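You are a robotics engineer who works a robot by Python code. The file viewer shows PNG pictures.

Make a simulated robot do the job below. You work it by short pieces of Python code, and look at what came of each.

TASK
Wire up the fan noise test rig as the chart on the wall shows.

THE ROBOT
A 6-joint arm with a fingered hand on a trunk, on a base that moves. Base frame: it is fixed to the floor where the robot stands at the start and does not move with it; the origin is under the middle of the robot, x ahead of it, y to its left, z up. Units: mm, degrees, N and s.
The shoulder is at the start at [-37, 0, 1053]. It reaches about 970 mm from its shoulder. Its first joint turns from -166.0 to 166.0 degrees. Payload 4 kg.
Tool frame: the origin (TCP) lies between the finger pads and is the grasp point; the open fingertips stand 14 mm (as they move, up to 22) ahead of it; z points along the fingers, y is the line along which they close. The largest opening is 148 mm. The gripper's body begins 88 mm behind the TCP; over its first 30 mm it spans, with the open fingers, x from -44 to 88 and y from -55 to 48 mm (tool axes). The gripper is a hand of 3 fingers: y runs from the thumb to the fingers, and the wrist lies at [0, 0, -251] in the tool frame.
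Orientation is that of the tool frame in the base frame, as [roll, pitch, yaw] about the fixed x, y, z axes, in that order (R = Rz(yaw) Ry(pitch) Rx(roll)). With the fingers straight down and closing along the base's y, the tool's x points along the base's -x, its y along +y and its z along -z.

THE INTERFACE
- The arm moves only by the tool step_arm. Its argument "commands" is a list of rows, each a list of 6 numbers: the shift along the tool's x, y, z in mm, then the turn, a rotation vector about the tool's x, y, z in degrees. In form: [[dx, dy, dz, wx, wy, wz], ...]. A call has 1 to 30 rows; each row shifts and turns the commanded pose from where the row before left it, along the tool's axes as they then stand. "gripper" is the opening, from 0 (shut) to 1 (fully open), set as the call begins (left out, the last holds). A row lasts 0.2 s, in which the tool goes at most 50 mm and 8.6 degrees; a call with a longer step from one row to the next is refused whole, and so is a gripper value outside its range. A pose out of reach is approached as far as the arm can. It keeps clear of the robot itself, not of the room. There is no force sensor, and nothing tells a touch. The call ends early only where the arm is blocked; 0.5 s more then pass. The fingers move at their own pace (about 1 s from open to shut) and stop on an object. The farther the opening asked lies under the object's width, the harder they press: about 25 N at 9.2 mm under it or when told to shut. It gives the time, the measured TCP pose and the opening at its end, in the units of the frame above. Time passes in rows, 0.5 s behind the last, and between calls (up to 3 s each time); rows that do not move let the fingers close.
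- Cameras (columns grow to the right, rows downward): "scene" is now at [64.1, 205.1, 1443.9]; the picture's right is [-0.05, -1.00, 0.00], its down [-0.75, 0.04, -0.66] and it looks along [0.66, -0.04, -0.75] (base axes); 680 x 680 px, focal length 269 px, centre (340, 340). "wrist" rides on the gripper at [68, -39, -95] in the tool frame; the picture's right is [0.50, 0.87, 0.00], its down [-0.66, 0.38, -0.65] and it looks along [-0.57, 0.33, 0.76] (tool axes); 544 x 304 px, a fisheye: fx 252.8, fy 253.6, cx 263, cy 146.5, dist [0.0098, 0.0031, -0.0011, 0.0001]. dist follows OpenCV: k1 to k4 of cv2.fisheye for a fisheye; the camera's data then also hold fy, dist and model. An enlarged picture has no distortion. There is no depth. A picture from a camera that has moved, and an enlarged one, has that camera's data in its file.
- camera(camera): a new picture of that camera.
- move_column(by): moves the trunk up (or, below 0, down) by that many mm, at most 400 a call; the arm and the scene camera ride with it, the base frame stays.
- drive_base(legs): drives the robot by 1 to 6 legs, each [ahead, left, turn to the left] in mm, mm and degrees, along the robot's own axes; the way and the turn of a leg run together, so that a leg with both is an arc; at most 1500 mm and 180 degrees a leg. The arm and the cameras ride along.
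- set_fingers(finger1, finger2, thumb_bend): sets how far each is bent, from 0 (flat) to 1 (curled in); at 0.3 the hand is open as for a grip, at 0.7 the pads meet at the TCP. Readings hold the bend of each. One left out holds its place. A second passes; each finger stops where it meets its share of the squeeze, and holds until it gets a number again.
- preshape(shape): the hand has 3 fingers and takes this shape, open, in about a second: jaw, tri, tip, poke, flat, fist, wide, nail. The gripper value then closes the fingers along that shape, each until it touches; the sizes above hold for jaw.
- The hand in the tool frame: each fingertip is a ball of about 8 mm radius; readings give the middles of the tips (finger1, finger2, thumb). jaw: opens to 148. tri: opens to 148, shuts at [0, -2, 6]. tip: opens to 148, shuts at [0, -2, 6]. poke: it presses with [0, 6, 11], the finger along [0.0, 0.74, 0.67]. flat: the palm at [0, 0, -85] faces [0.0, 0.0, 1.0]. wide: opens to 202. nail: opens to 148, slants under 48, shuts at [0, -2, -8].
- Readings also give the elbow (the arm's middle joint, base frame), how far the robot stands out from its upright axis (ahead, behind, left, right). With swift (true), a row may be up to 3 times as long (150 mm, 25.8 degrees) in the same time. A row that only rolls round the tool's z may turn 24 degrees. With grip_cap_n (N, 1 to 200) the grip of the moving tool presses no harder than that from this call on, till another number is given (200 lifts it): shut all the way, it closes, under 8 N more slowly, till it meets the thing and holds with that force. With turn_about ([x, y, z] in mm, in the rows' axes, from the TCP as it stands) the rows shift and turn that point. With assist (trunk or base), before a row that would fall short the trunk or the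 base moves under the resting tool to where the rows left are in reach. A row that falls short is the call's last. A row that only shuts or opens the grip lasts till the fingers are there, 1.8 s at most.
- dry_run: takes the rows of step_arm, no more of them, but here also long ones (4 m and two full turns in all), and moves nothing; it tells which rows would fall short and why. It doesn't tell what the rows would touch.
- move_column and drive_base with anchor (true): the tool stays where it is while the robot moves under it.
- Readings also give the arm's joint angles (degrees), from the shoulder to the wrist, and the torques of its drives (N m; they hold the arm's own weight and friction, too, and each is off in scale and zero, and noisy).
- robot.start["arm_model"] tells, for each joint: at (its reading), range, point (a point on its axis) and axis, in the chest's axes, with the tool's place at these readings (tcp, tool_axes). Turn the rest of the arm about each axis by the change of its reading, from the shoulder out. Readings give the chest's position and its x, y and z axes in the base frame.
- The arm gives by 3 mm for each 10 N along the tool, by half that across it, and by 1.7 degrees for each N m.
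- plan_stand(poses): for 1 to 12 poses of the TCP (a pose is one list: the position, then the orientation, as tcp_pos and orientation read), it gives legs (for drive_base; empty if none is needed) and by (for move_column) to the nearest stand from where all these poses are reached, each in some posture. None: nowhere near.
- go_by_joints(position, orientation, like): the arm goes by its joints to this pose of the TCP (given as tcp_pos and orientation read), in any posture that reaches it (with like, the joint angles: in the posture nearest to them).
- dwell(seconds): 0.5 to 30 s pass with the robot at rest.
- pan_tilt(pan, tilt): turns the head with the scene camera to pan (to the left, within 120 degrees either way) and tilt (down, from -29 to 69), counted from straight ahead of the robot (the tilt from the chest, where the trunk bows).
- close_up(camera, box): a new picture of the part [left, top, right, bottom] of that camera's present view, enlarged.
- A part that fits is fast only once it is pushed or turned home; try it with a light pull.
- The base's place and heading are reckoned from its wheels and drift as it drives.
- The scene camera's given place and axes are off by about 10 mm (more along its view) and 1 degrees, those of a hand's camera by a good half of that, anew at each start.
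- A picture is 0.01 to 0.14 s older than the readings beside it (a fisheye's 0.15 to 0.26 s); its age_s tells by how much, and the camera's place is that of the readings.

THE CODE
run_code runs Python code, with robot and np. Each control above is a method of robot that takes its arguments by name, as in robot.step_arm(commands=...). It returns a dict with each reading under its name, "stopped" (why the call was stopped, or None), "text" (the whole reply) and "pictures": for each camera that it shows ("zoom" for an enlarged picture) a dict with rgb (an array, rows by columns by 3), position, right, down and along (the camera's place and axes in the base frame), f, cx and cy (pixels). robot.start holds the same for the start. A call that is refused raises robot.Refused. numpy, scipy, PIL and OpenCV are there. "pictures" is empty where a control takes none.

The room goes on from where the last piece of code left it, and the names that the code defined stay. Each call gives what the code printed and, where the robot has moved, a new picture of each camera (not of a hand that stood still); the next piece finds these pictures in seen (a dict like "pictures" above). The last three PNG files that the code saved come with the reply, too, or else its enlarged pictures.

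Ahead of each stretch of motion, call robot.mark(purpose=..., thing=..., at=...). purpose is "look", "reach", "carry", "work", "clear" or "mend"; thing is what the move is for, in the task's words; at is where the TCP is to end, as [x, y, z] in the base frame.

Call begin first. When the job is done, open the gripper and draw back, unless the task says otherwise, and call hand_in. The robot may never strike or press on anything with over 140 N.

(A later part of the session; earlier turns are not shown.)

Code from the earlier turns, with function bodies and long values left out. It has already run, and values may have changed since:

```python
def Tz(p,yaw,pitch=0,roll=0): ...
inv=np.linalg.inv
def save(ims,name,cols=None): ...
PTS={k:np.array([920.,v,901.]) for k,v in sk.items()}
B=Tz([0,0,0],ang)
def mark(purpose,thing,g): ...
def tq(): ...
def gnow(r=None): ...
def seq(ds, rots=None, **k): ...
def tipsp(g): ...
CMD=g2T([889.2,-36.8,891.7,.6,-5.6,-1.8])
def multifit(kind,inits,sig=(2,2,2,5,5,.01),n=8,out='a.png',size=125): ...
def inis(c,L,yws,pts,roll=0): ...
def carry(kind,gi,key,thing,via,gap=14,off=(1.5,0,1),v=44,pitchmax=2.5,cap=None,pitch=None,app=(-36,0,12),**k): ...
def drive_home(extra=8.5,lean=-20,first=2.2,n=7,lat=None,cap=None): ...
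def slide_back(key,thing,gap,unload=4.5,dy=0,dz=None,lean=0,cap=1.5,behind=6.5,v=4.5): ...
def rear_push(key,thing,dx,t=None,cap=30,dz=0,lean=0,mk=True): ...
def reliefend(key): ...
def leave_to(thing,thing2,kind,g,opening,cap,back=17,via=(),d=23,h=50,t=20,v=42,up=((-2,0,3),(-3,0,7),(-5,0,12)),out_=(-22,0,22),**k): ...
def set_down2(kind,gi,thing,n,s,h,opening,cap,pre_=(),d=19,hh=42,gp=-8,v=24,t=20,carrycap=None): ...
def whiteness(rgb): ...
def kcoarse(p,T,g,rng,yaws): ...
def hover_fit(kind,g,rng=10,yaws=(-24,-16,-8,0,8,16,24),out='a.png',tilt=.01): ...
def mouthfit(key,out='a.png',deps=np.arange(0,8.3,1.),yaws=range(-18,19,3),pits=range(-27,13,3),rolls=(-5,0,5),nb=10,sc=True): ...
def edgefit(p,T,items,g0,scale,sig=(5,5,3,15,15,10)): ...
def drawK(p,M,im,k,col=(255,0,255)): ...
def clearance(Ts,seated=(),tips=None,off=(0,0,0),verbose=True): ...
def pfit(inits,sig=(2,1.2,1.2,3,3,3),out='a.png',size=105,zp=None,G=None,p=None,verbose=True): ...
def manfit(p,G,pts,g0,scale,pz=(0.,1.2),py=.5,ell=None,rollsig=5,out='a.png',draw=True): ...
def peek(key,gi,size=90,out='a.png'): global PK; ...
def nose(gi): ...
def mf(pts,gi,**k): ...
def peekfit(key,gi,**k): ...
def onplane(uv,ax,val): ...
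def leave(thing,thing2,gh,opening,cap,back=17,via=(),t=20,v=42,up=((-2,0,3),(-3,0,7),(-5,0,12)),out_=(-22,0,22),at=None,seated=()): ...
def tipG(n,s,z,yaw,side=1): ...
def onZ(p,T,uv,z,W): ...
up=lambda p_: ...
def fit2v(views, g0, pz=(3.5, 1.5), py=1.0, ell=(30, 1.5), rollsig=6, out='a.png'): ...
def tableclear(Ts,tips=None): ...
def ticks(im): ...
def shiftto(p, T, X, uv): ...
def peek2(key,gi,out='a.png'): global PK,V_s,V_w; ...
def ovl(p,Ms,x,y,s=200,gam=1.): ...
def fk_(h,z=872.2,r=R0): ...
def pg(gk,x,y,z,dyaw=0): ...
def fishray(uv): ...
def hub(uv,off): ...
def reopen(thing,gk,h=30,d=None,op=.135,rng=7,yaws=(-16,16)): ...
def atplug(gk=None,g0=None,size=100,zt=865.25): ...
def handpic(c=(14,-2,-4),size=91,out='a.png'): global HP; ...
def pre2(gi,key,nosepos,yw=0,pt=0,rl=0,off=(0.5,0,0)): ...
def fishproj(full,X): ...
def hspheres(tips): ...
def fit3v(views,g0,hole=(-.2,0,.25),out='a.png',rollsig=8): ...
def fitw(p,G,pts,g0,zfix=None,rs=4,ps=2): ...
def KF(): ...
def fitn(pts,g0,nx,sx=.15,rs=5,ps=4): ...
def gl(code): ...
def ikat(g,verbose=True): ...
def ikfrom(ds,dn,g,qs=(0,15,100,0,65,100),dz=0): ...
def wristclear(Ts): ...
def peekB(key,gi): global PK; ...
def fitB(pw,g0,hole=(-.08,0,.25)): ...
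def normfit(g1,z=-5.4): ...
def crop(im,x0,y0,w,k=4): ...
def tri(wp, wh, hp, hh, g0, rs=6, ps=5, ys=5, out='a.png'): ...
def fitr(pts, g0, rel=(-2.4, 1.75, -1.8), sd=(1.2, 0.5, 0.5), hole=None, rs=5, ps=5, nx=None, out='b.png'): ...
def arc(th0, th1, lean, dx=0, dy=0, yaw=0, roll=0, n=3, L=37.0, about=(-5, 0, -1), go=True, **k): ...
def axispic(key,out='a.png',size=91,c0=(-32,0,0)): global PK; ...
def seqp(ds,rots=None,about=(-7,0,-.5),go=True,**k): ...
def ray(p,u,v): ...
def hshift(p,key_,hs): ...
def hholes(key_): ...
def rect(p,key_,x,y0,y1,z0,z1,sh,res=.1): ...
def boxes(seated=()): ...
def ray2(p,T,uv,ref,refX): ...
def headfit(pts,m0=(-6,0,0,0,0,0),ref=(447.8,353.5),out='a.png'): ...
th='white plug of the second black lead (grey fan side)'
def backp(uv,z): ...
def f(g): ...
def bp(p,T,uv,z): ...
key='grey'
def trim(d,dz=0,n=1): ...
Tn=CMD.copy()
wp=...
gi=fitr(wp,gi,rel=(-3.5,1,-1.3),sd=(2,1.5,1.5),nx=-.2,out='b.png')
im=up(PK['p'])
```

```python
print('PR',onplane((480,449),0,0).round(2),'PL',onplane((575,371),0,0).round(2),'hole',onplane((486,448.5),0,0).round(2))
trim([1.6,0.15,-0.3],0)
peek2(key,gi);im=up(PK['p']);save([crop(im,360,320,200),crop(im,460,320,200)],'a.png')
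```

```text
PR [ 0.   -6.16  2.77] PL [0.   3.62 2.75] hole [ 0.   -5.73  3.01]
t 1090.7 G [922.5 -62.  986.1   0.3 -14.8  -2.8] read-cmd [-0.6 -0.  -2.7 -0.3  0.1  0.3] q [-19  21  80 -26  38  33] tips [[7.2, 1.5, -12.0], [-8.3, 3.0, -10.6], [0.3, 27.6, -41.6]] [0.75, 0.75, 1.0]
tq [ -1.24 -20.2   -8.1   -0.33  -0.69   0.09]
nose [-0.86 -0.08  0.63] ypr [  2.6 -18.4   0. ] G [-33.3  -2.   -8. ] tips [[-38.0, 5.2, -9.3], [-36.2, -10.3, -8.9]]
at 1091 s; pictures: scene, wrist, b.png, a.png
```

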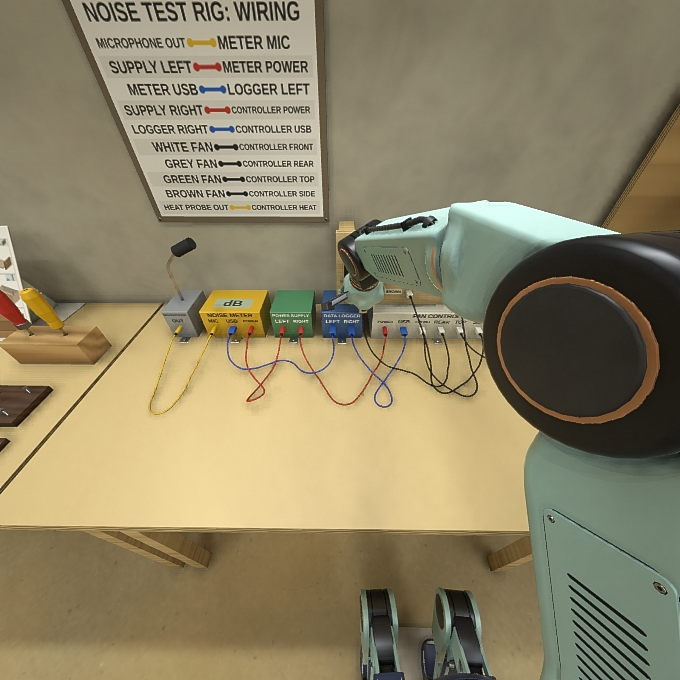

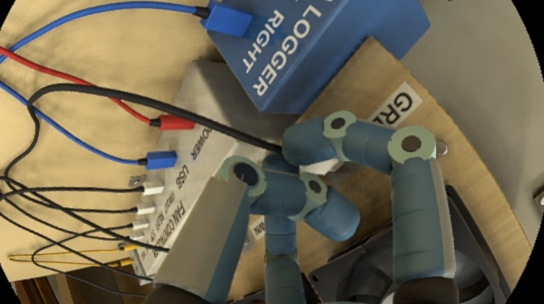

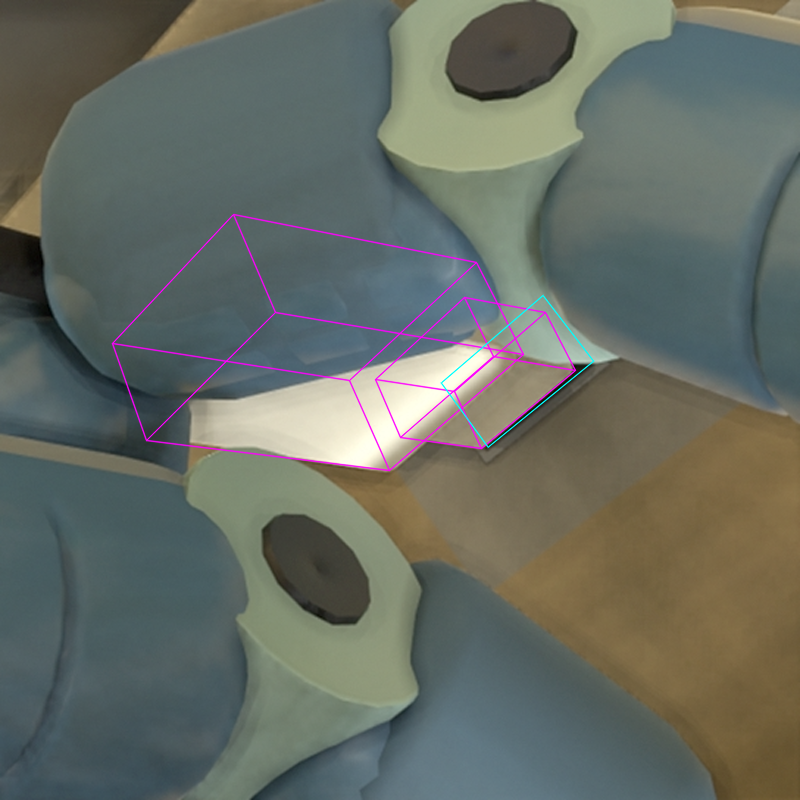

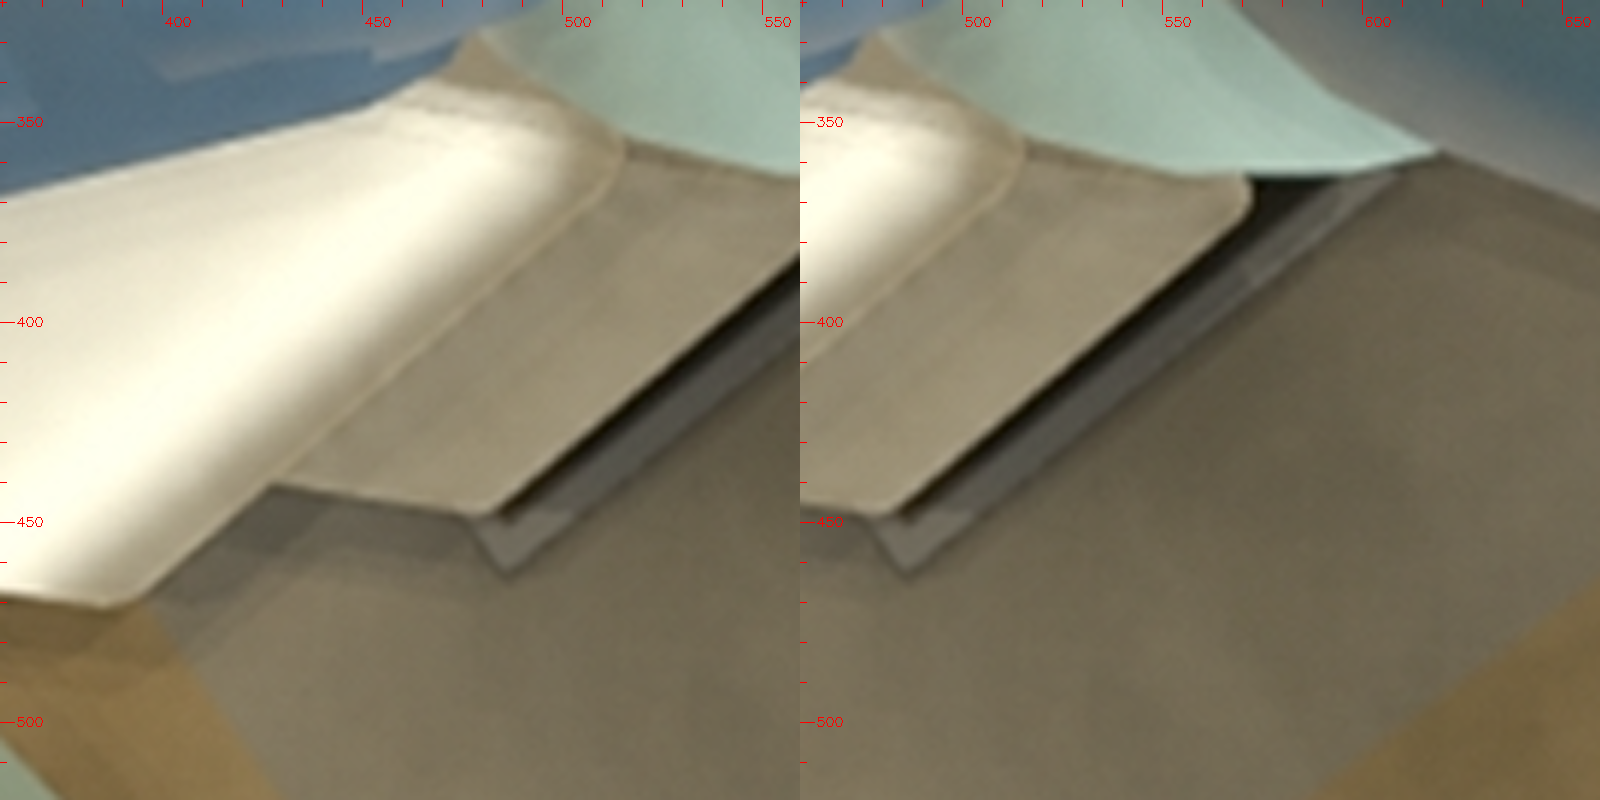

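```python
trim([1.0,0.1,-0.4],0)
peek2(key,gi);im=up(PK['p']);save([crop(im,360,320,200),crop(im,460,320,200)],'a.png')
```

```text
t 1091.2 G [923.5 -61.9 985.7   0.3 -14.8  -2.8] read-cmd [-1.  -0.  -2.2 -0.3 -0.   0.3] q [-19  21  80 -26  38  33] tips [[7.2, 1.5, -12.0], [-8.3, 3.0, -10.6], [-0.5, 28.1, -40.0]] [0.75, 0.75, 1.0]
tq [ -0.7  -20.03  -8.63  -0.36  -0.87   0.07]
nose [ 0.76  0.89 -0.15] ypr [  2.6 -18.4  -0. ] G [-31.6  -1.   -8.8] tips [[-36.4, 6.2, -10.1], [-34.6, -9.4, -9.7]]
at 1091 s; pictures: scene, wrist, b.png, a.png
```

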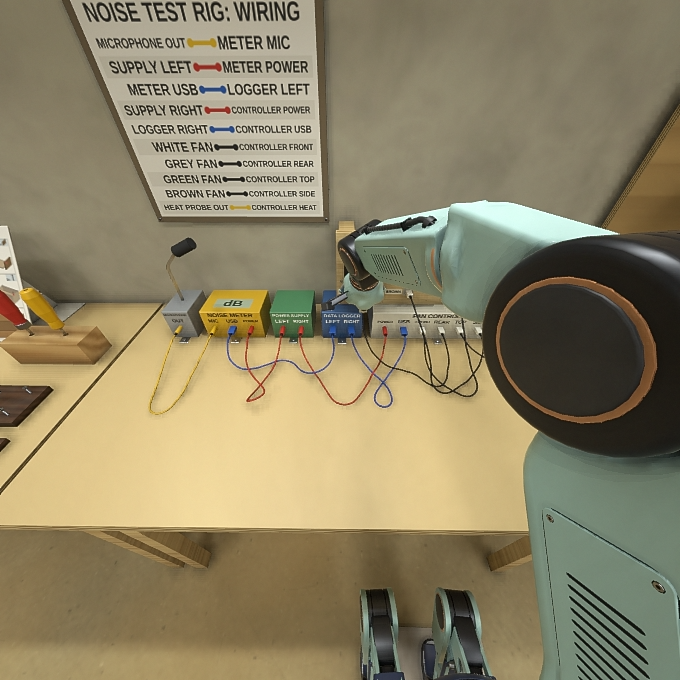

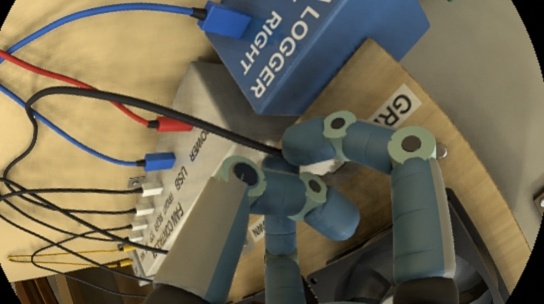

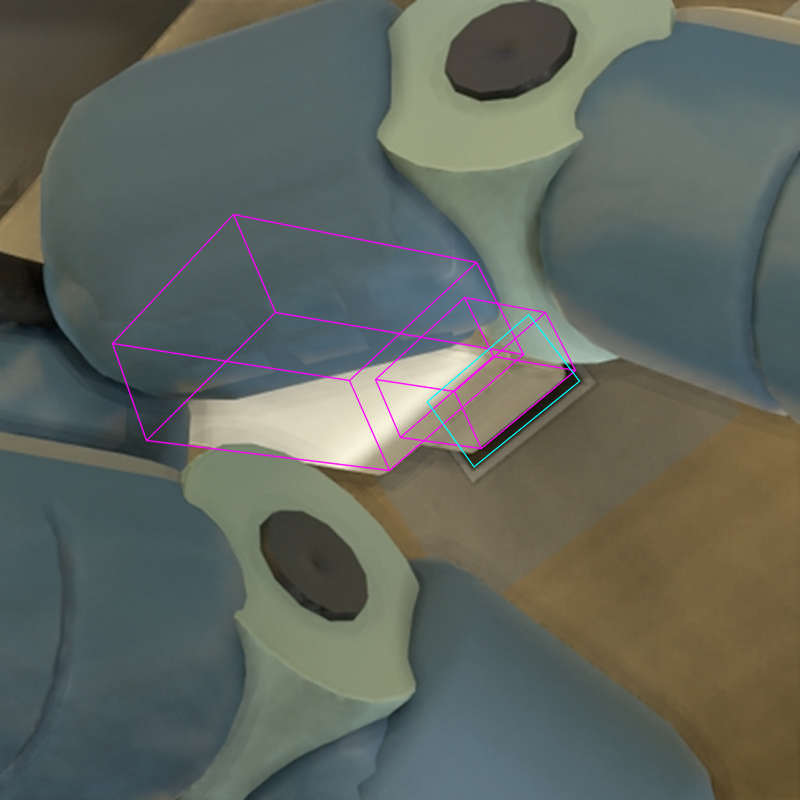

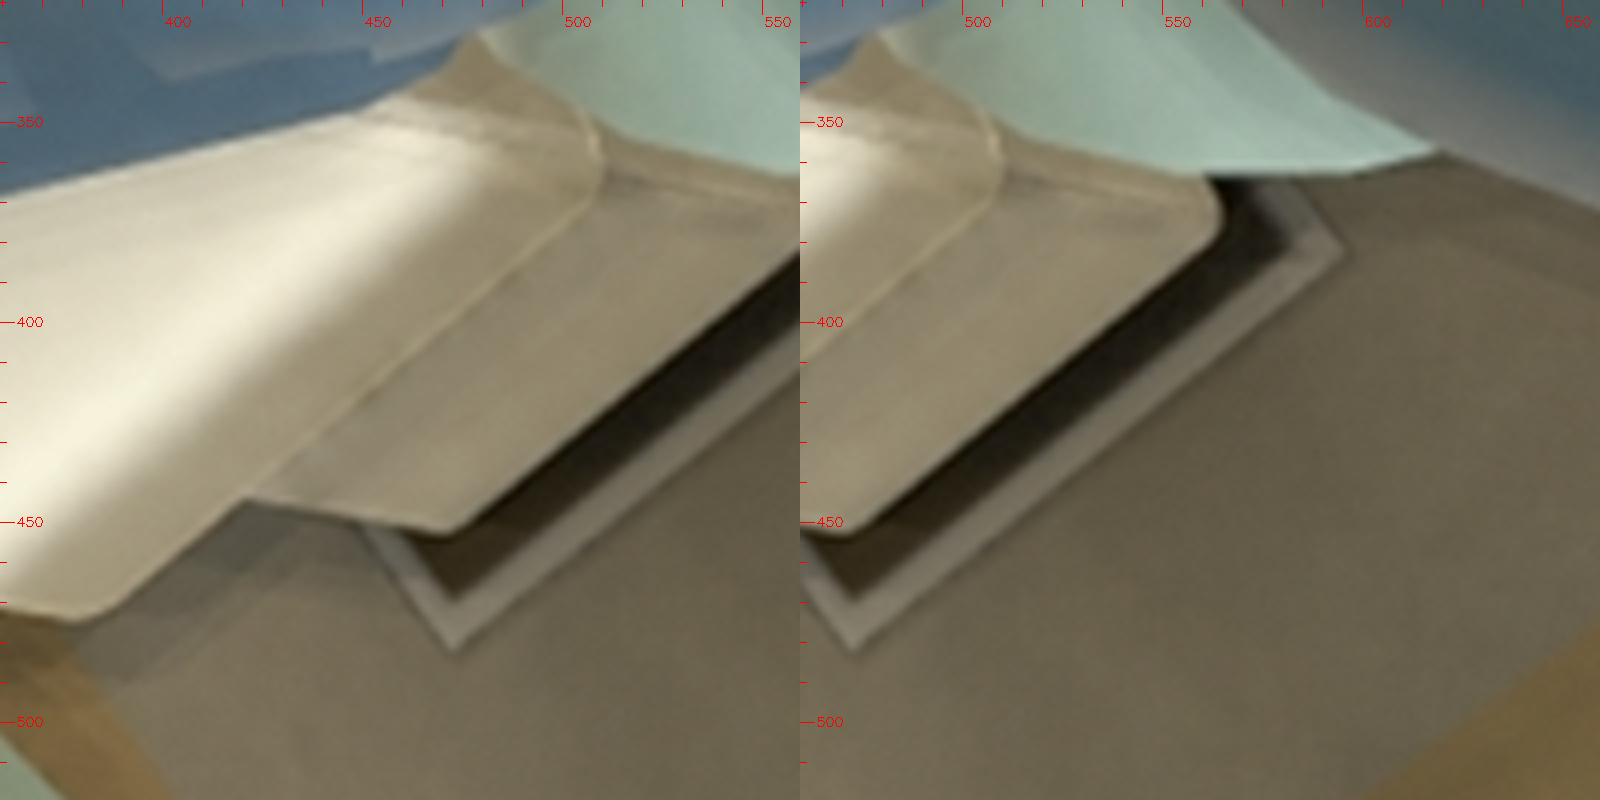

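```python
print('PR',onplane((472,454),0,0).round(2),'PL',onplane((567,376),0,0).round(2),'hole',onplane((473,469.5),0,0).round(2))
trim([1.4,-0.3,0.2],0)
peek2(key,gi);im=up(PK['p']);save([crop(im,360,320,200),crop(im,460,320,200)],'a.png')
```

```text
PR [ 0.   -4.86  2.14] PL [0.   4.84 2.12] hole [ 0.   -5.54  3.05]
t 1091.9 G [924.9 -62.2 985.9   0.3 -14.8  -2.8] read-cmd [-1.5 -1.7 -2.1 -0.3 -0.   0.3] q [-18  21  80 -26  38  33] tips [[7.2, 1.5, -12.0], [-8.3, 3.0, -10.6], [-0.9, 27.8, -41.5]] [0.75, 0.75, 1.0]
tq [ -0.44 -20.28  -9.2   -0.43  -1.03   0.08]
nose [ 1.98 -0.14 -0.24] ypr [  2.6 -18.4  -0. ] G [-30.4  -2.1  -8.9] tips [[-35.2, 5.1, -10.2], [-33.3, -10.4, -9.8]]
at 1092 s; pictures: scene, wrist, b.png, a.png
```

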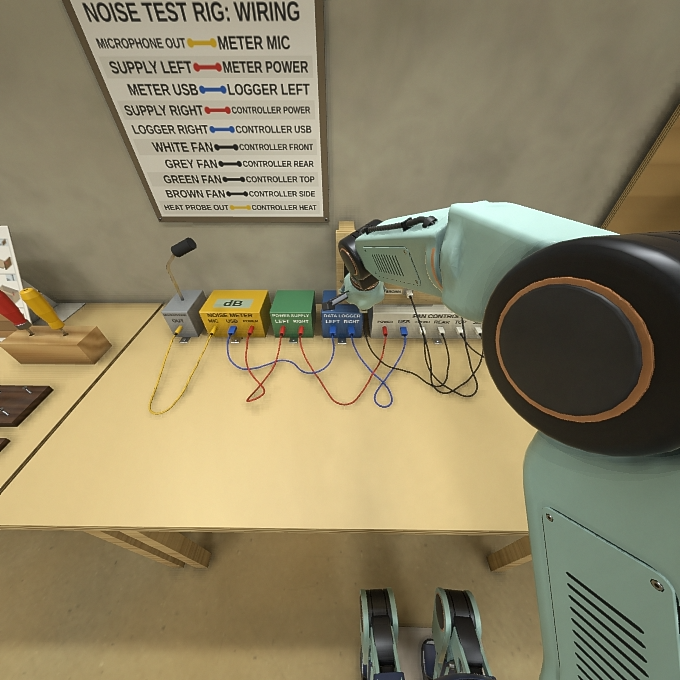

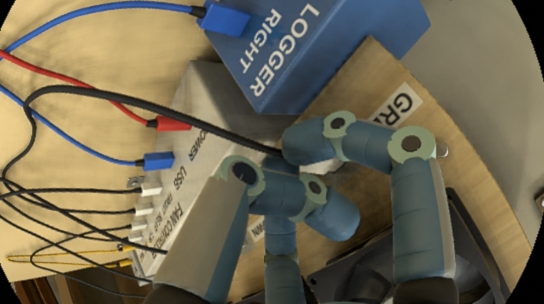

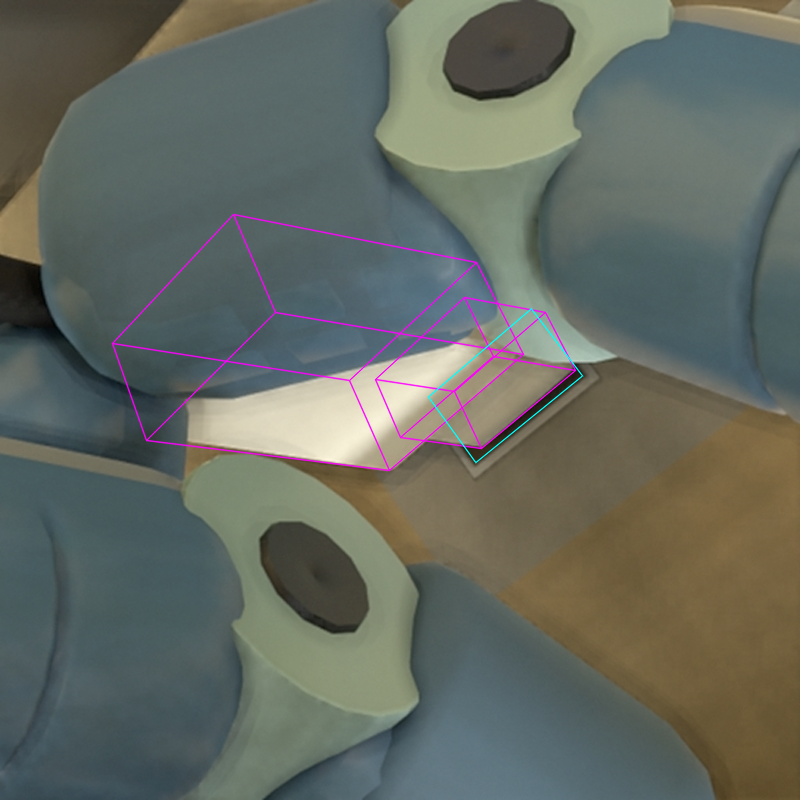

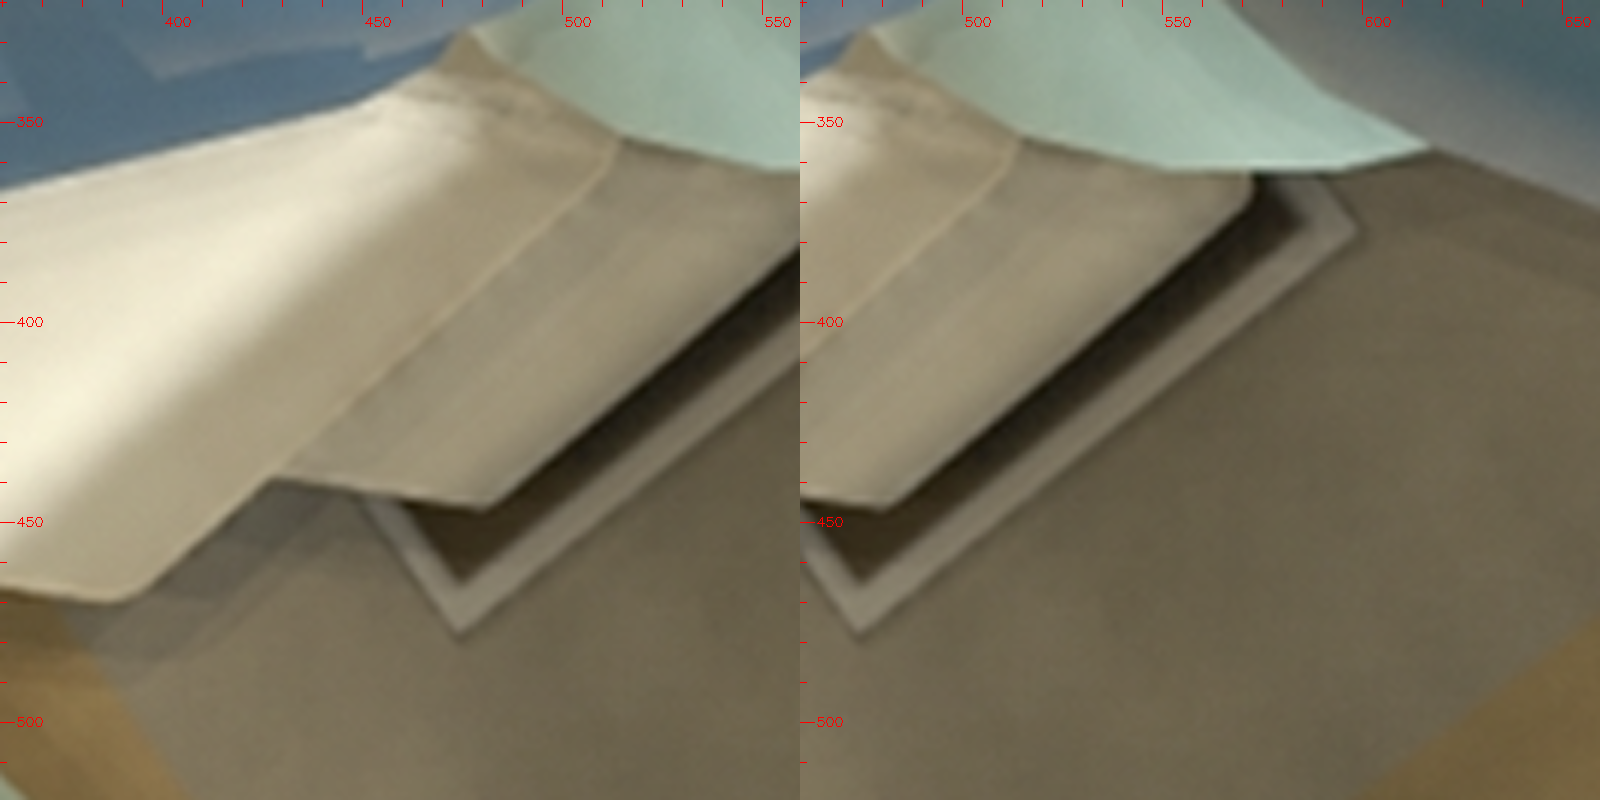

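```python
print('PR',onplane((481,447),0,0).round(2),'PL',onplane((575,367),0,0).round(2),'hole',onplane((474.5,465.5),0,0).round(2))
seq([[-0.2,-1.5,0],[-0.1,-1.3,0]]);tq()
peek2(key,gi);im=up(PK['p']);save([crop(im,360,320,200),crop(im,460,320,200)],'a.png')
```

```text
PR [ 0.   -4.25  2.32] PL [0.   5.31 2.15] hole [ 0.   -5.56  3.05]
t 1092.8 G [924.6 -65.  985.9   0.3 -14.8  -2.8] read-cmd [-1.5 -0.5 -2.3 -0.2 -0.   0.3] q [-18  21  80 -26  38  32] tips [[7.6, 1.3, -11.0], [-8.3, 3.0, -10.6], [-0.9, 27.8, -41.5]] [0.75, 0.75, 1.0]
tq [ -0.75 -20.3   -9.06  -0.38  -0.95   0.1 ]
nose [ 2.85 -2.29 -0.3 ] ypr [  2.7 -18.4  -0. ] G [-29.5  -4.2  -9. ] tips [[-33.9, 3.3, -11.2], [-32.4, -12.5, -9.8]]
at 1093 s; pictures: scene, wrist, b.png, a.png
```

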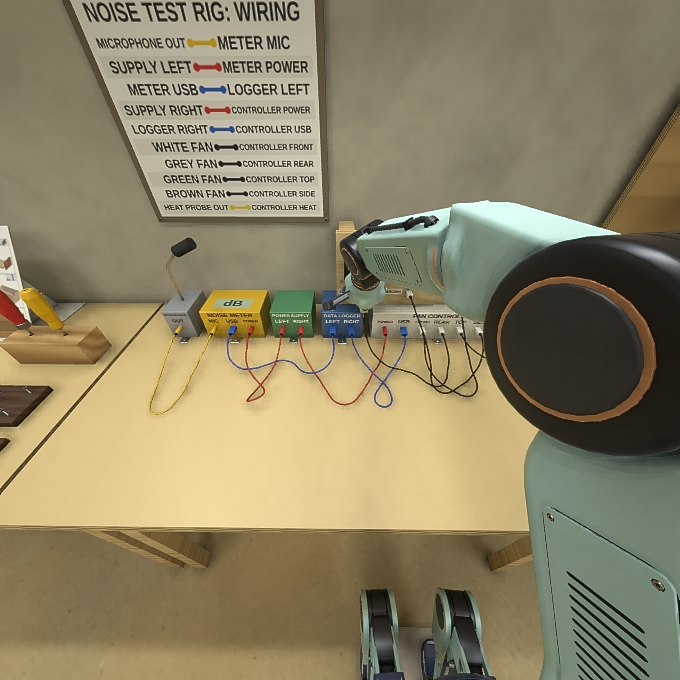

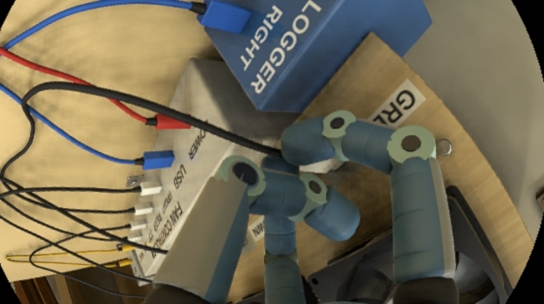

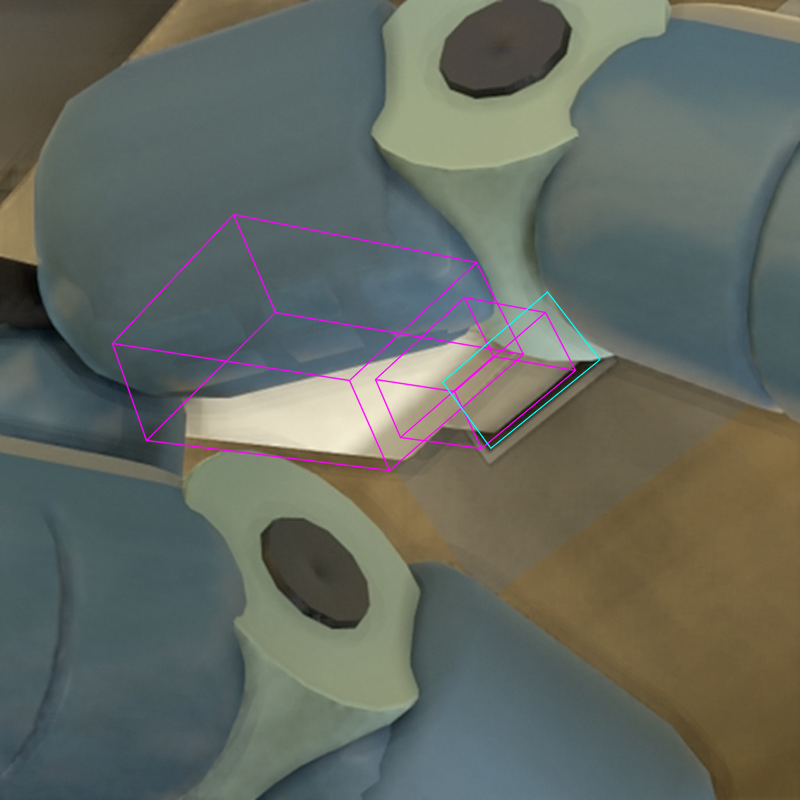

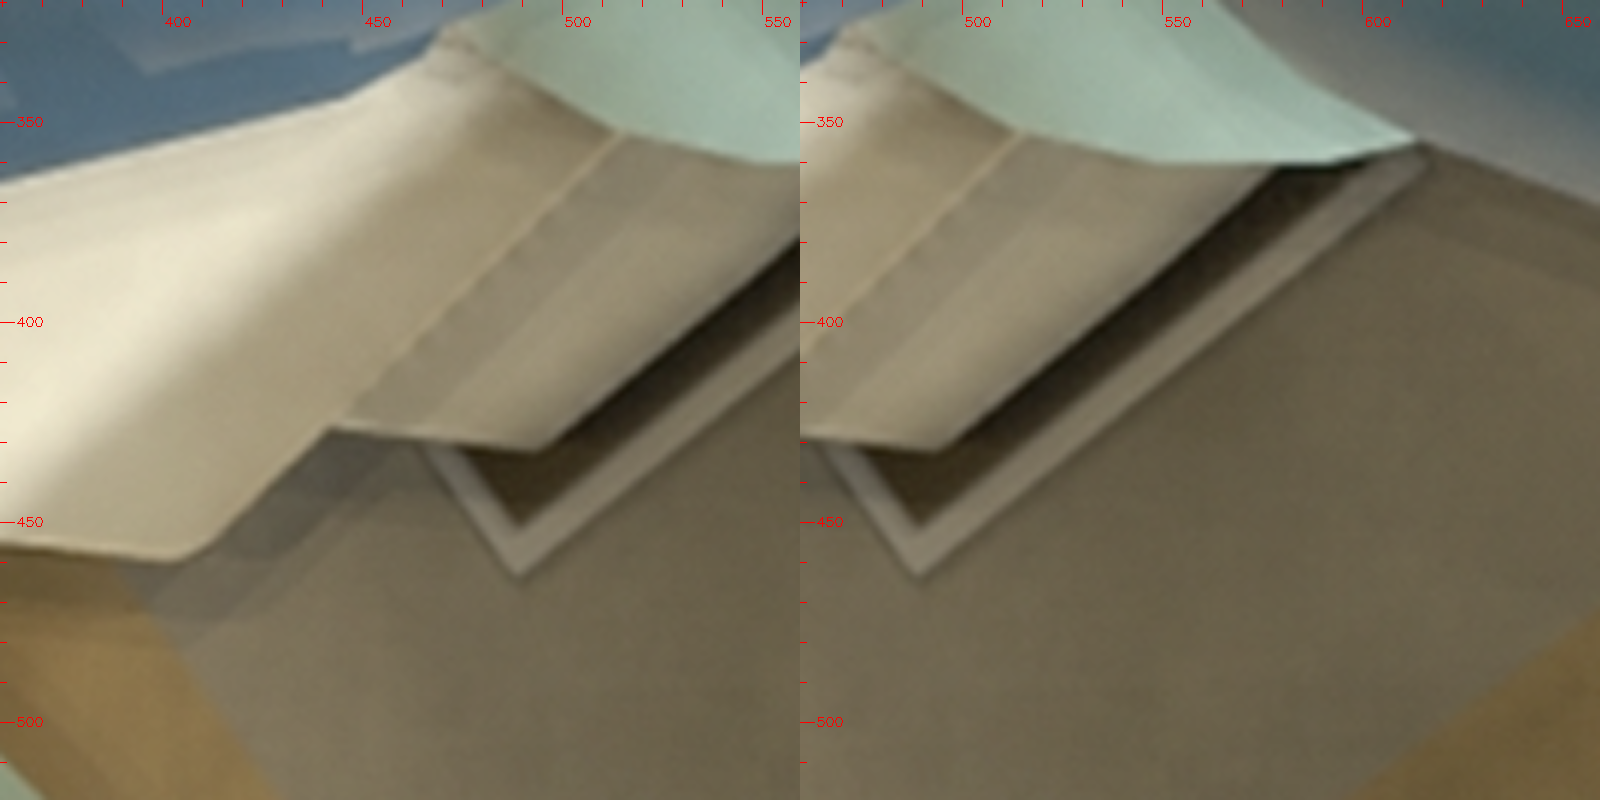

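```python
print('PR',onplane((494.5,432.5),0,0).round(2),'hole',onplane((489.5,451.5),0,0).round(2))
trim([-1.2,-0.9,0],0)
peek2(key,gi);im=up(PK['p']);save([crop(im,360,320,200),crop(im,460,320,200)],'a.png')
```

```text
PR [ 0.   -4.36  2.25] hole [ 0.   -5.57  3.06]
t 1093.3 G [923.4 -65.9 985.9   0.3 -14.8  -2.8] read-cmd [-1.7 -1.  -1.3 -0.2 -0.   0.3] q [-18  20  80 -26  37  32] tips [[8.3, 2.3, -11.3], [-8.3, 3.0, -10.6], [0.1, 28.2, -39.4]] [0.75, 0.75, 1.0]
tq [ -0.21 -19.8   -7.25  -0.13  -0.3    0.06]
nose [ 2.76 -2.34 -0.24] ypr [  2.7 -18.4  -0. ] G [-29.6  -4.3  -8.9] tips [[-33.3, 4.0, -10.3], [-32.5, -12.6, -9.8]]
at 1093 s; pictures: scene, wrist, b.png, a.png
```

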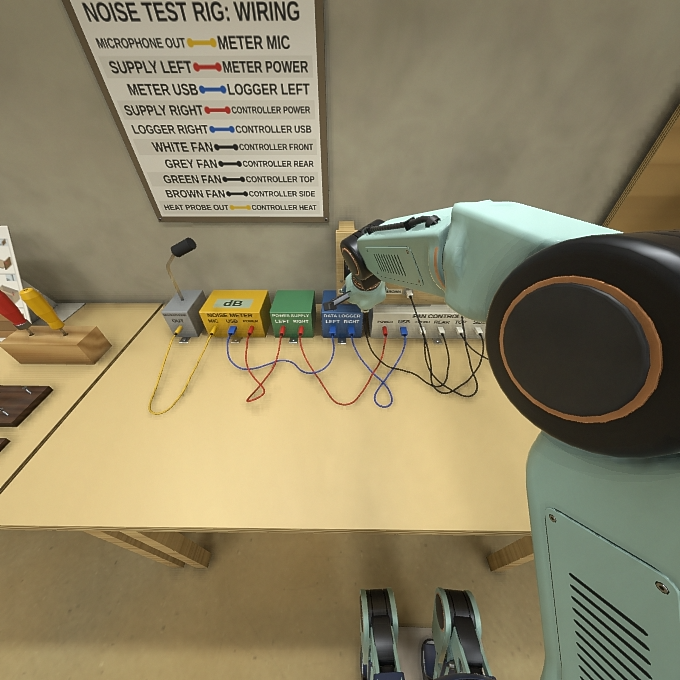

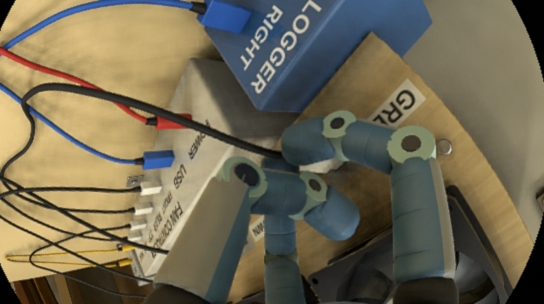

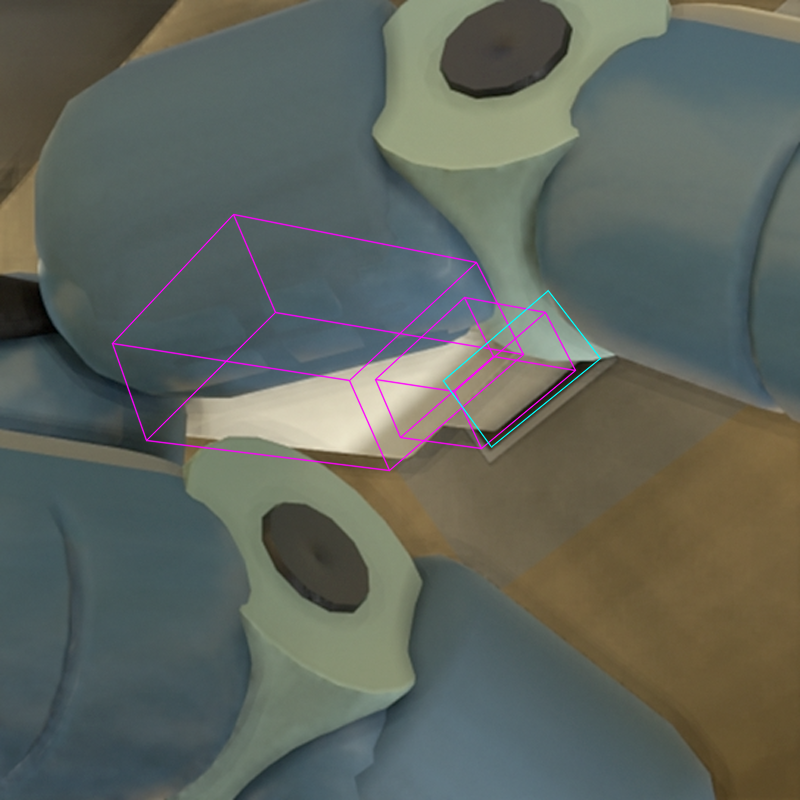

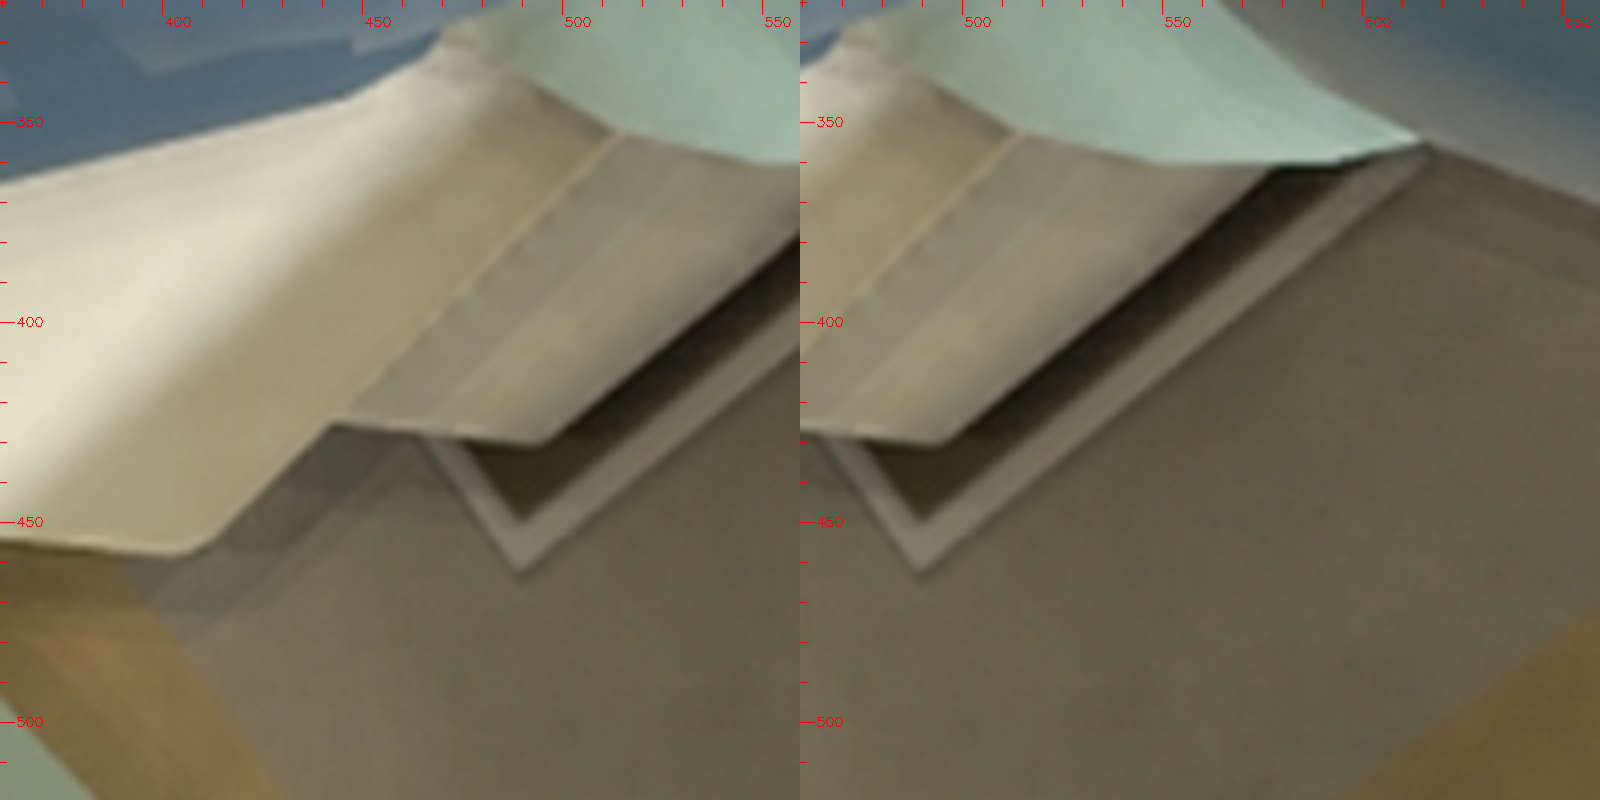

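```python
trim([-0.6,-0.2,0],0)
peek2(key,gi);im=up(PK['p']);save([crop(im,360,320,200),crop(im,460,320,200)],'a.png')
```

```text
t 1093.8 G [922.8 -66.1 985.9   0.3 -14.8  -2.8] read-cmd [-1.3 -1.  -1.4 -0.2 -0.   0.3] q [-18  20  80 -26  37  32] tips [[8.3, 2.3, -11.3], [-8.3, 3.0, -10.6], [0.4, 28.2, -41.5]] [0.75, 0.75, 1.0]
tq [ -0.8  -19.03  -7.69  -0.21  -0.29   0.12]
nose [ 1.82 -3.56 -0.14] ypr [  2.7 -18.4  -0. ] G [-30.6  -5.5  -8.8] tips [[-34.2, 2.8, -10.2], [-33.5, -13.8, -9.7]]
at 1094 s; pictures: scene, wrist, b.png, a.png
```

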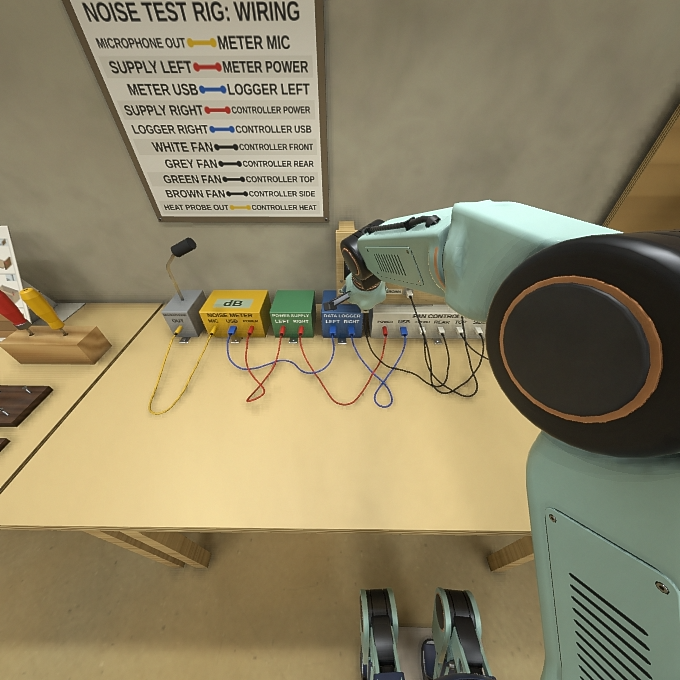

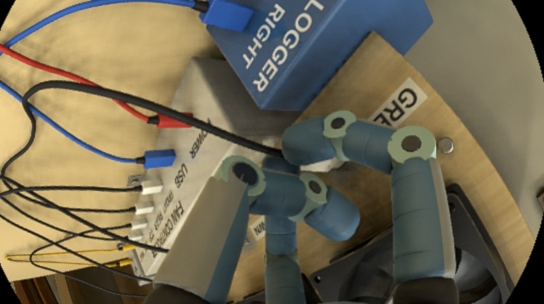

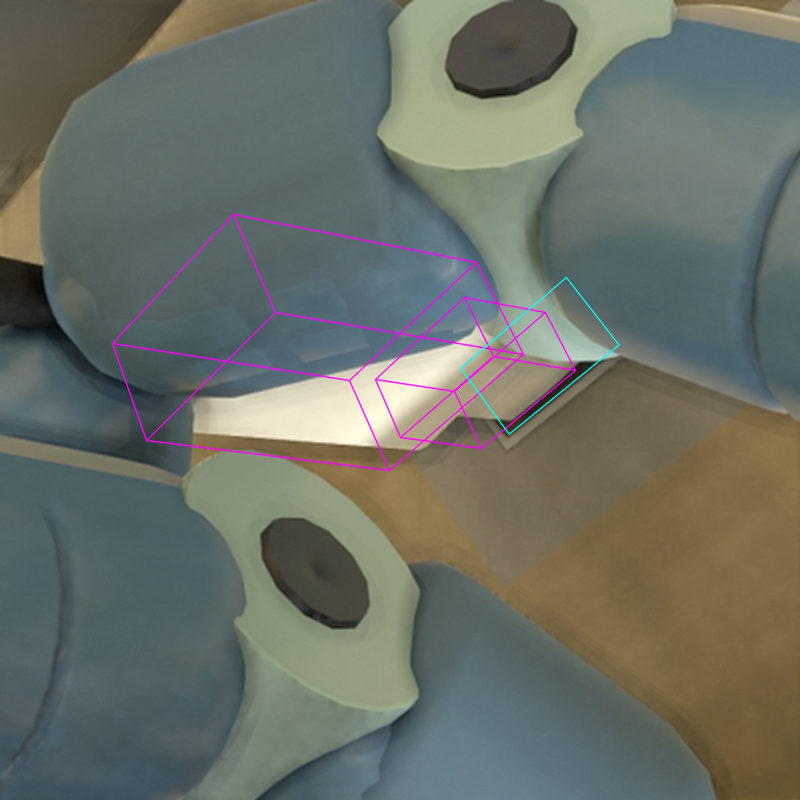

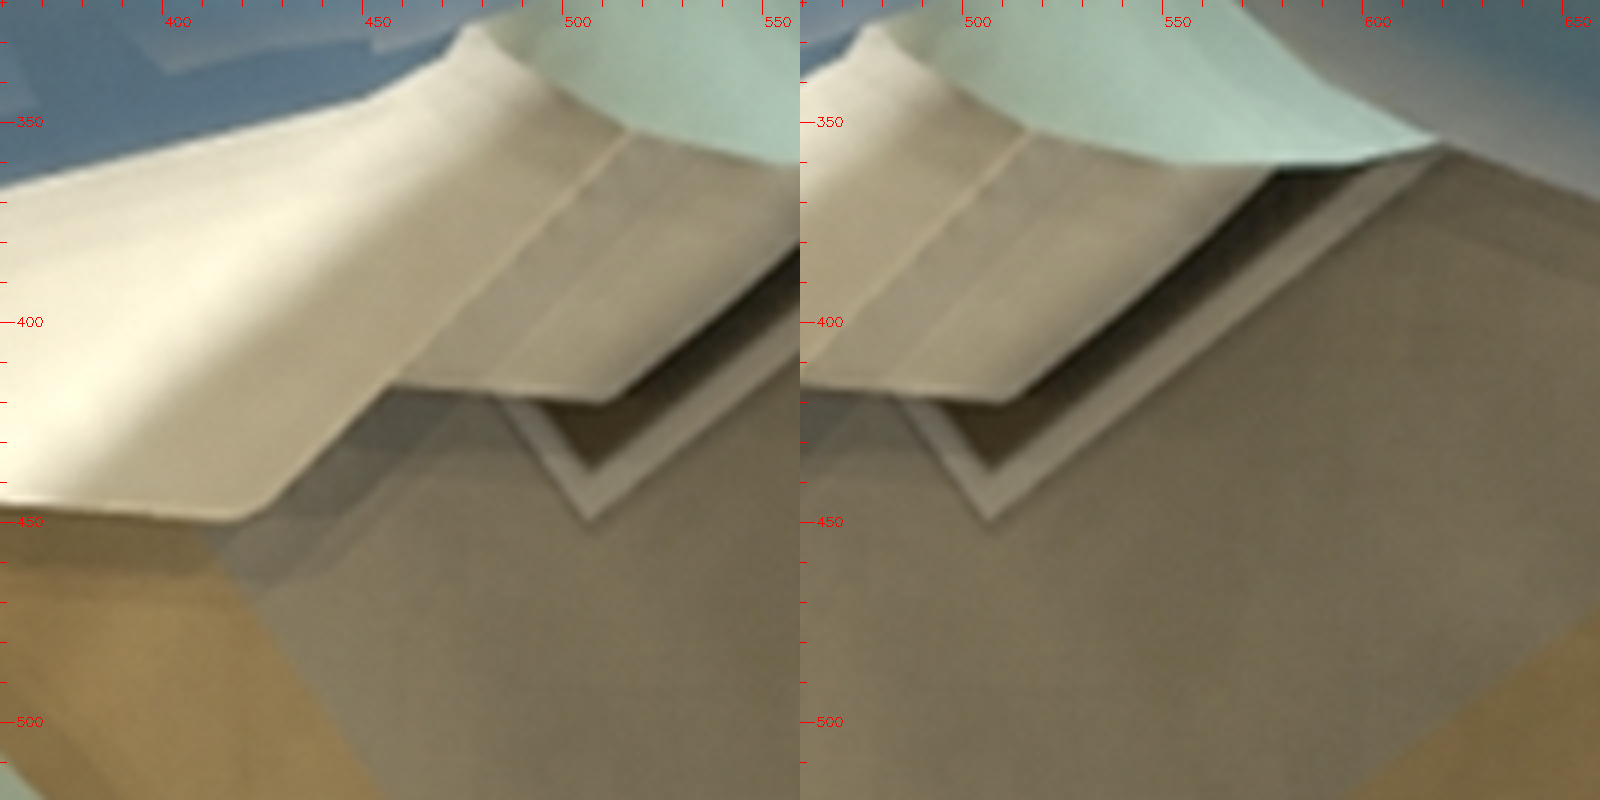

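```python
print('PR',onplane((511,420),0,0).round(2),'kink',onplane((560,381),0,0).round(2),'hole',onplane((507.5,437),0,0).round(2))
print((inv(B@inv(PK['E'])@Tz(PTS[key],0))@np.r_[PK['p']['position'],1]).round(1))
mark('work',th,np.r_[PTS[key]+[-27,0,1],0,-25,0])
seq([[1.4,0.3,0.3]],settle=False)
arc(18,9,-5,dx=1.2,dy=2.2,n=3,about=(-3.5,0,-1.2),grip_cap_n=25)
peek2(key,gi);im=up(PK['p']);save([crop(im,300,280,200),crop(im,420,280,200)],'a.png')
```

```text
PR [ 0.   -4.56  2.26] kink [0.   0.27 2.32] hole [ 0.   -5.58  3.02]
[-115.4   65.4   32.     1. ]
t 1094.2 G [924.2 -65.8 986.2   0.3 -14.8  -2.8] read-cmd [-1.1 -0.8 -2.6 -0.2  0.1  0.3] q [-18  21  80 -26  38  32] tips [[8.3, 2.3, -11.3], [-8.3, 3.0, -10.6], [0.0, 27.9, -39.8]] [0.75, 0.75, 1.0]
[2.2, 2.0, 2.1, 2.6]
sim ok True n 3 end [-19.  19.  84. -34.  32.  40.   0.] min [-19.  19.  79. -34.  32.  32.   0.] max [-18.  21.  84. -26.  38.  40.   0.] min|J6| 32.0 maxstep [0. 1. 2. 3. 2. 3.]
t 1095.3 G [923.9 -63.6 992.1   0.3 -19.8  -2.9] read-cmd [-1.7 -2.2 -0.4 -0.1  0.1  0.2] q [-19  19  85 -34  32  40] tips [[8.0, 1.4, -11.1], [-8.4, 0.9, -11.1], [-0.4, 29.1, -38.5]] [0.76, 0.75, 1.0]
tq [ -0.88 -20.42  -9.75  -0.45  -1.14   0.07]
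nose [ 0.3  -0.89  9.26] ypr [  2.8 -23.3  -0.3] G [-31.2  -2.9  -2.2] tips [[-35.3, 5.1, -4.6], [-36.0, -11.3, -4.2]]
at 1095 s; pictures: scene, wrist, b.png, a.png
```

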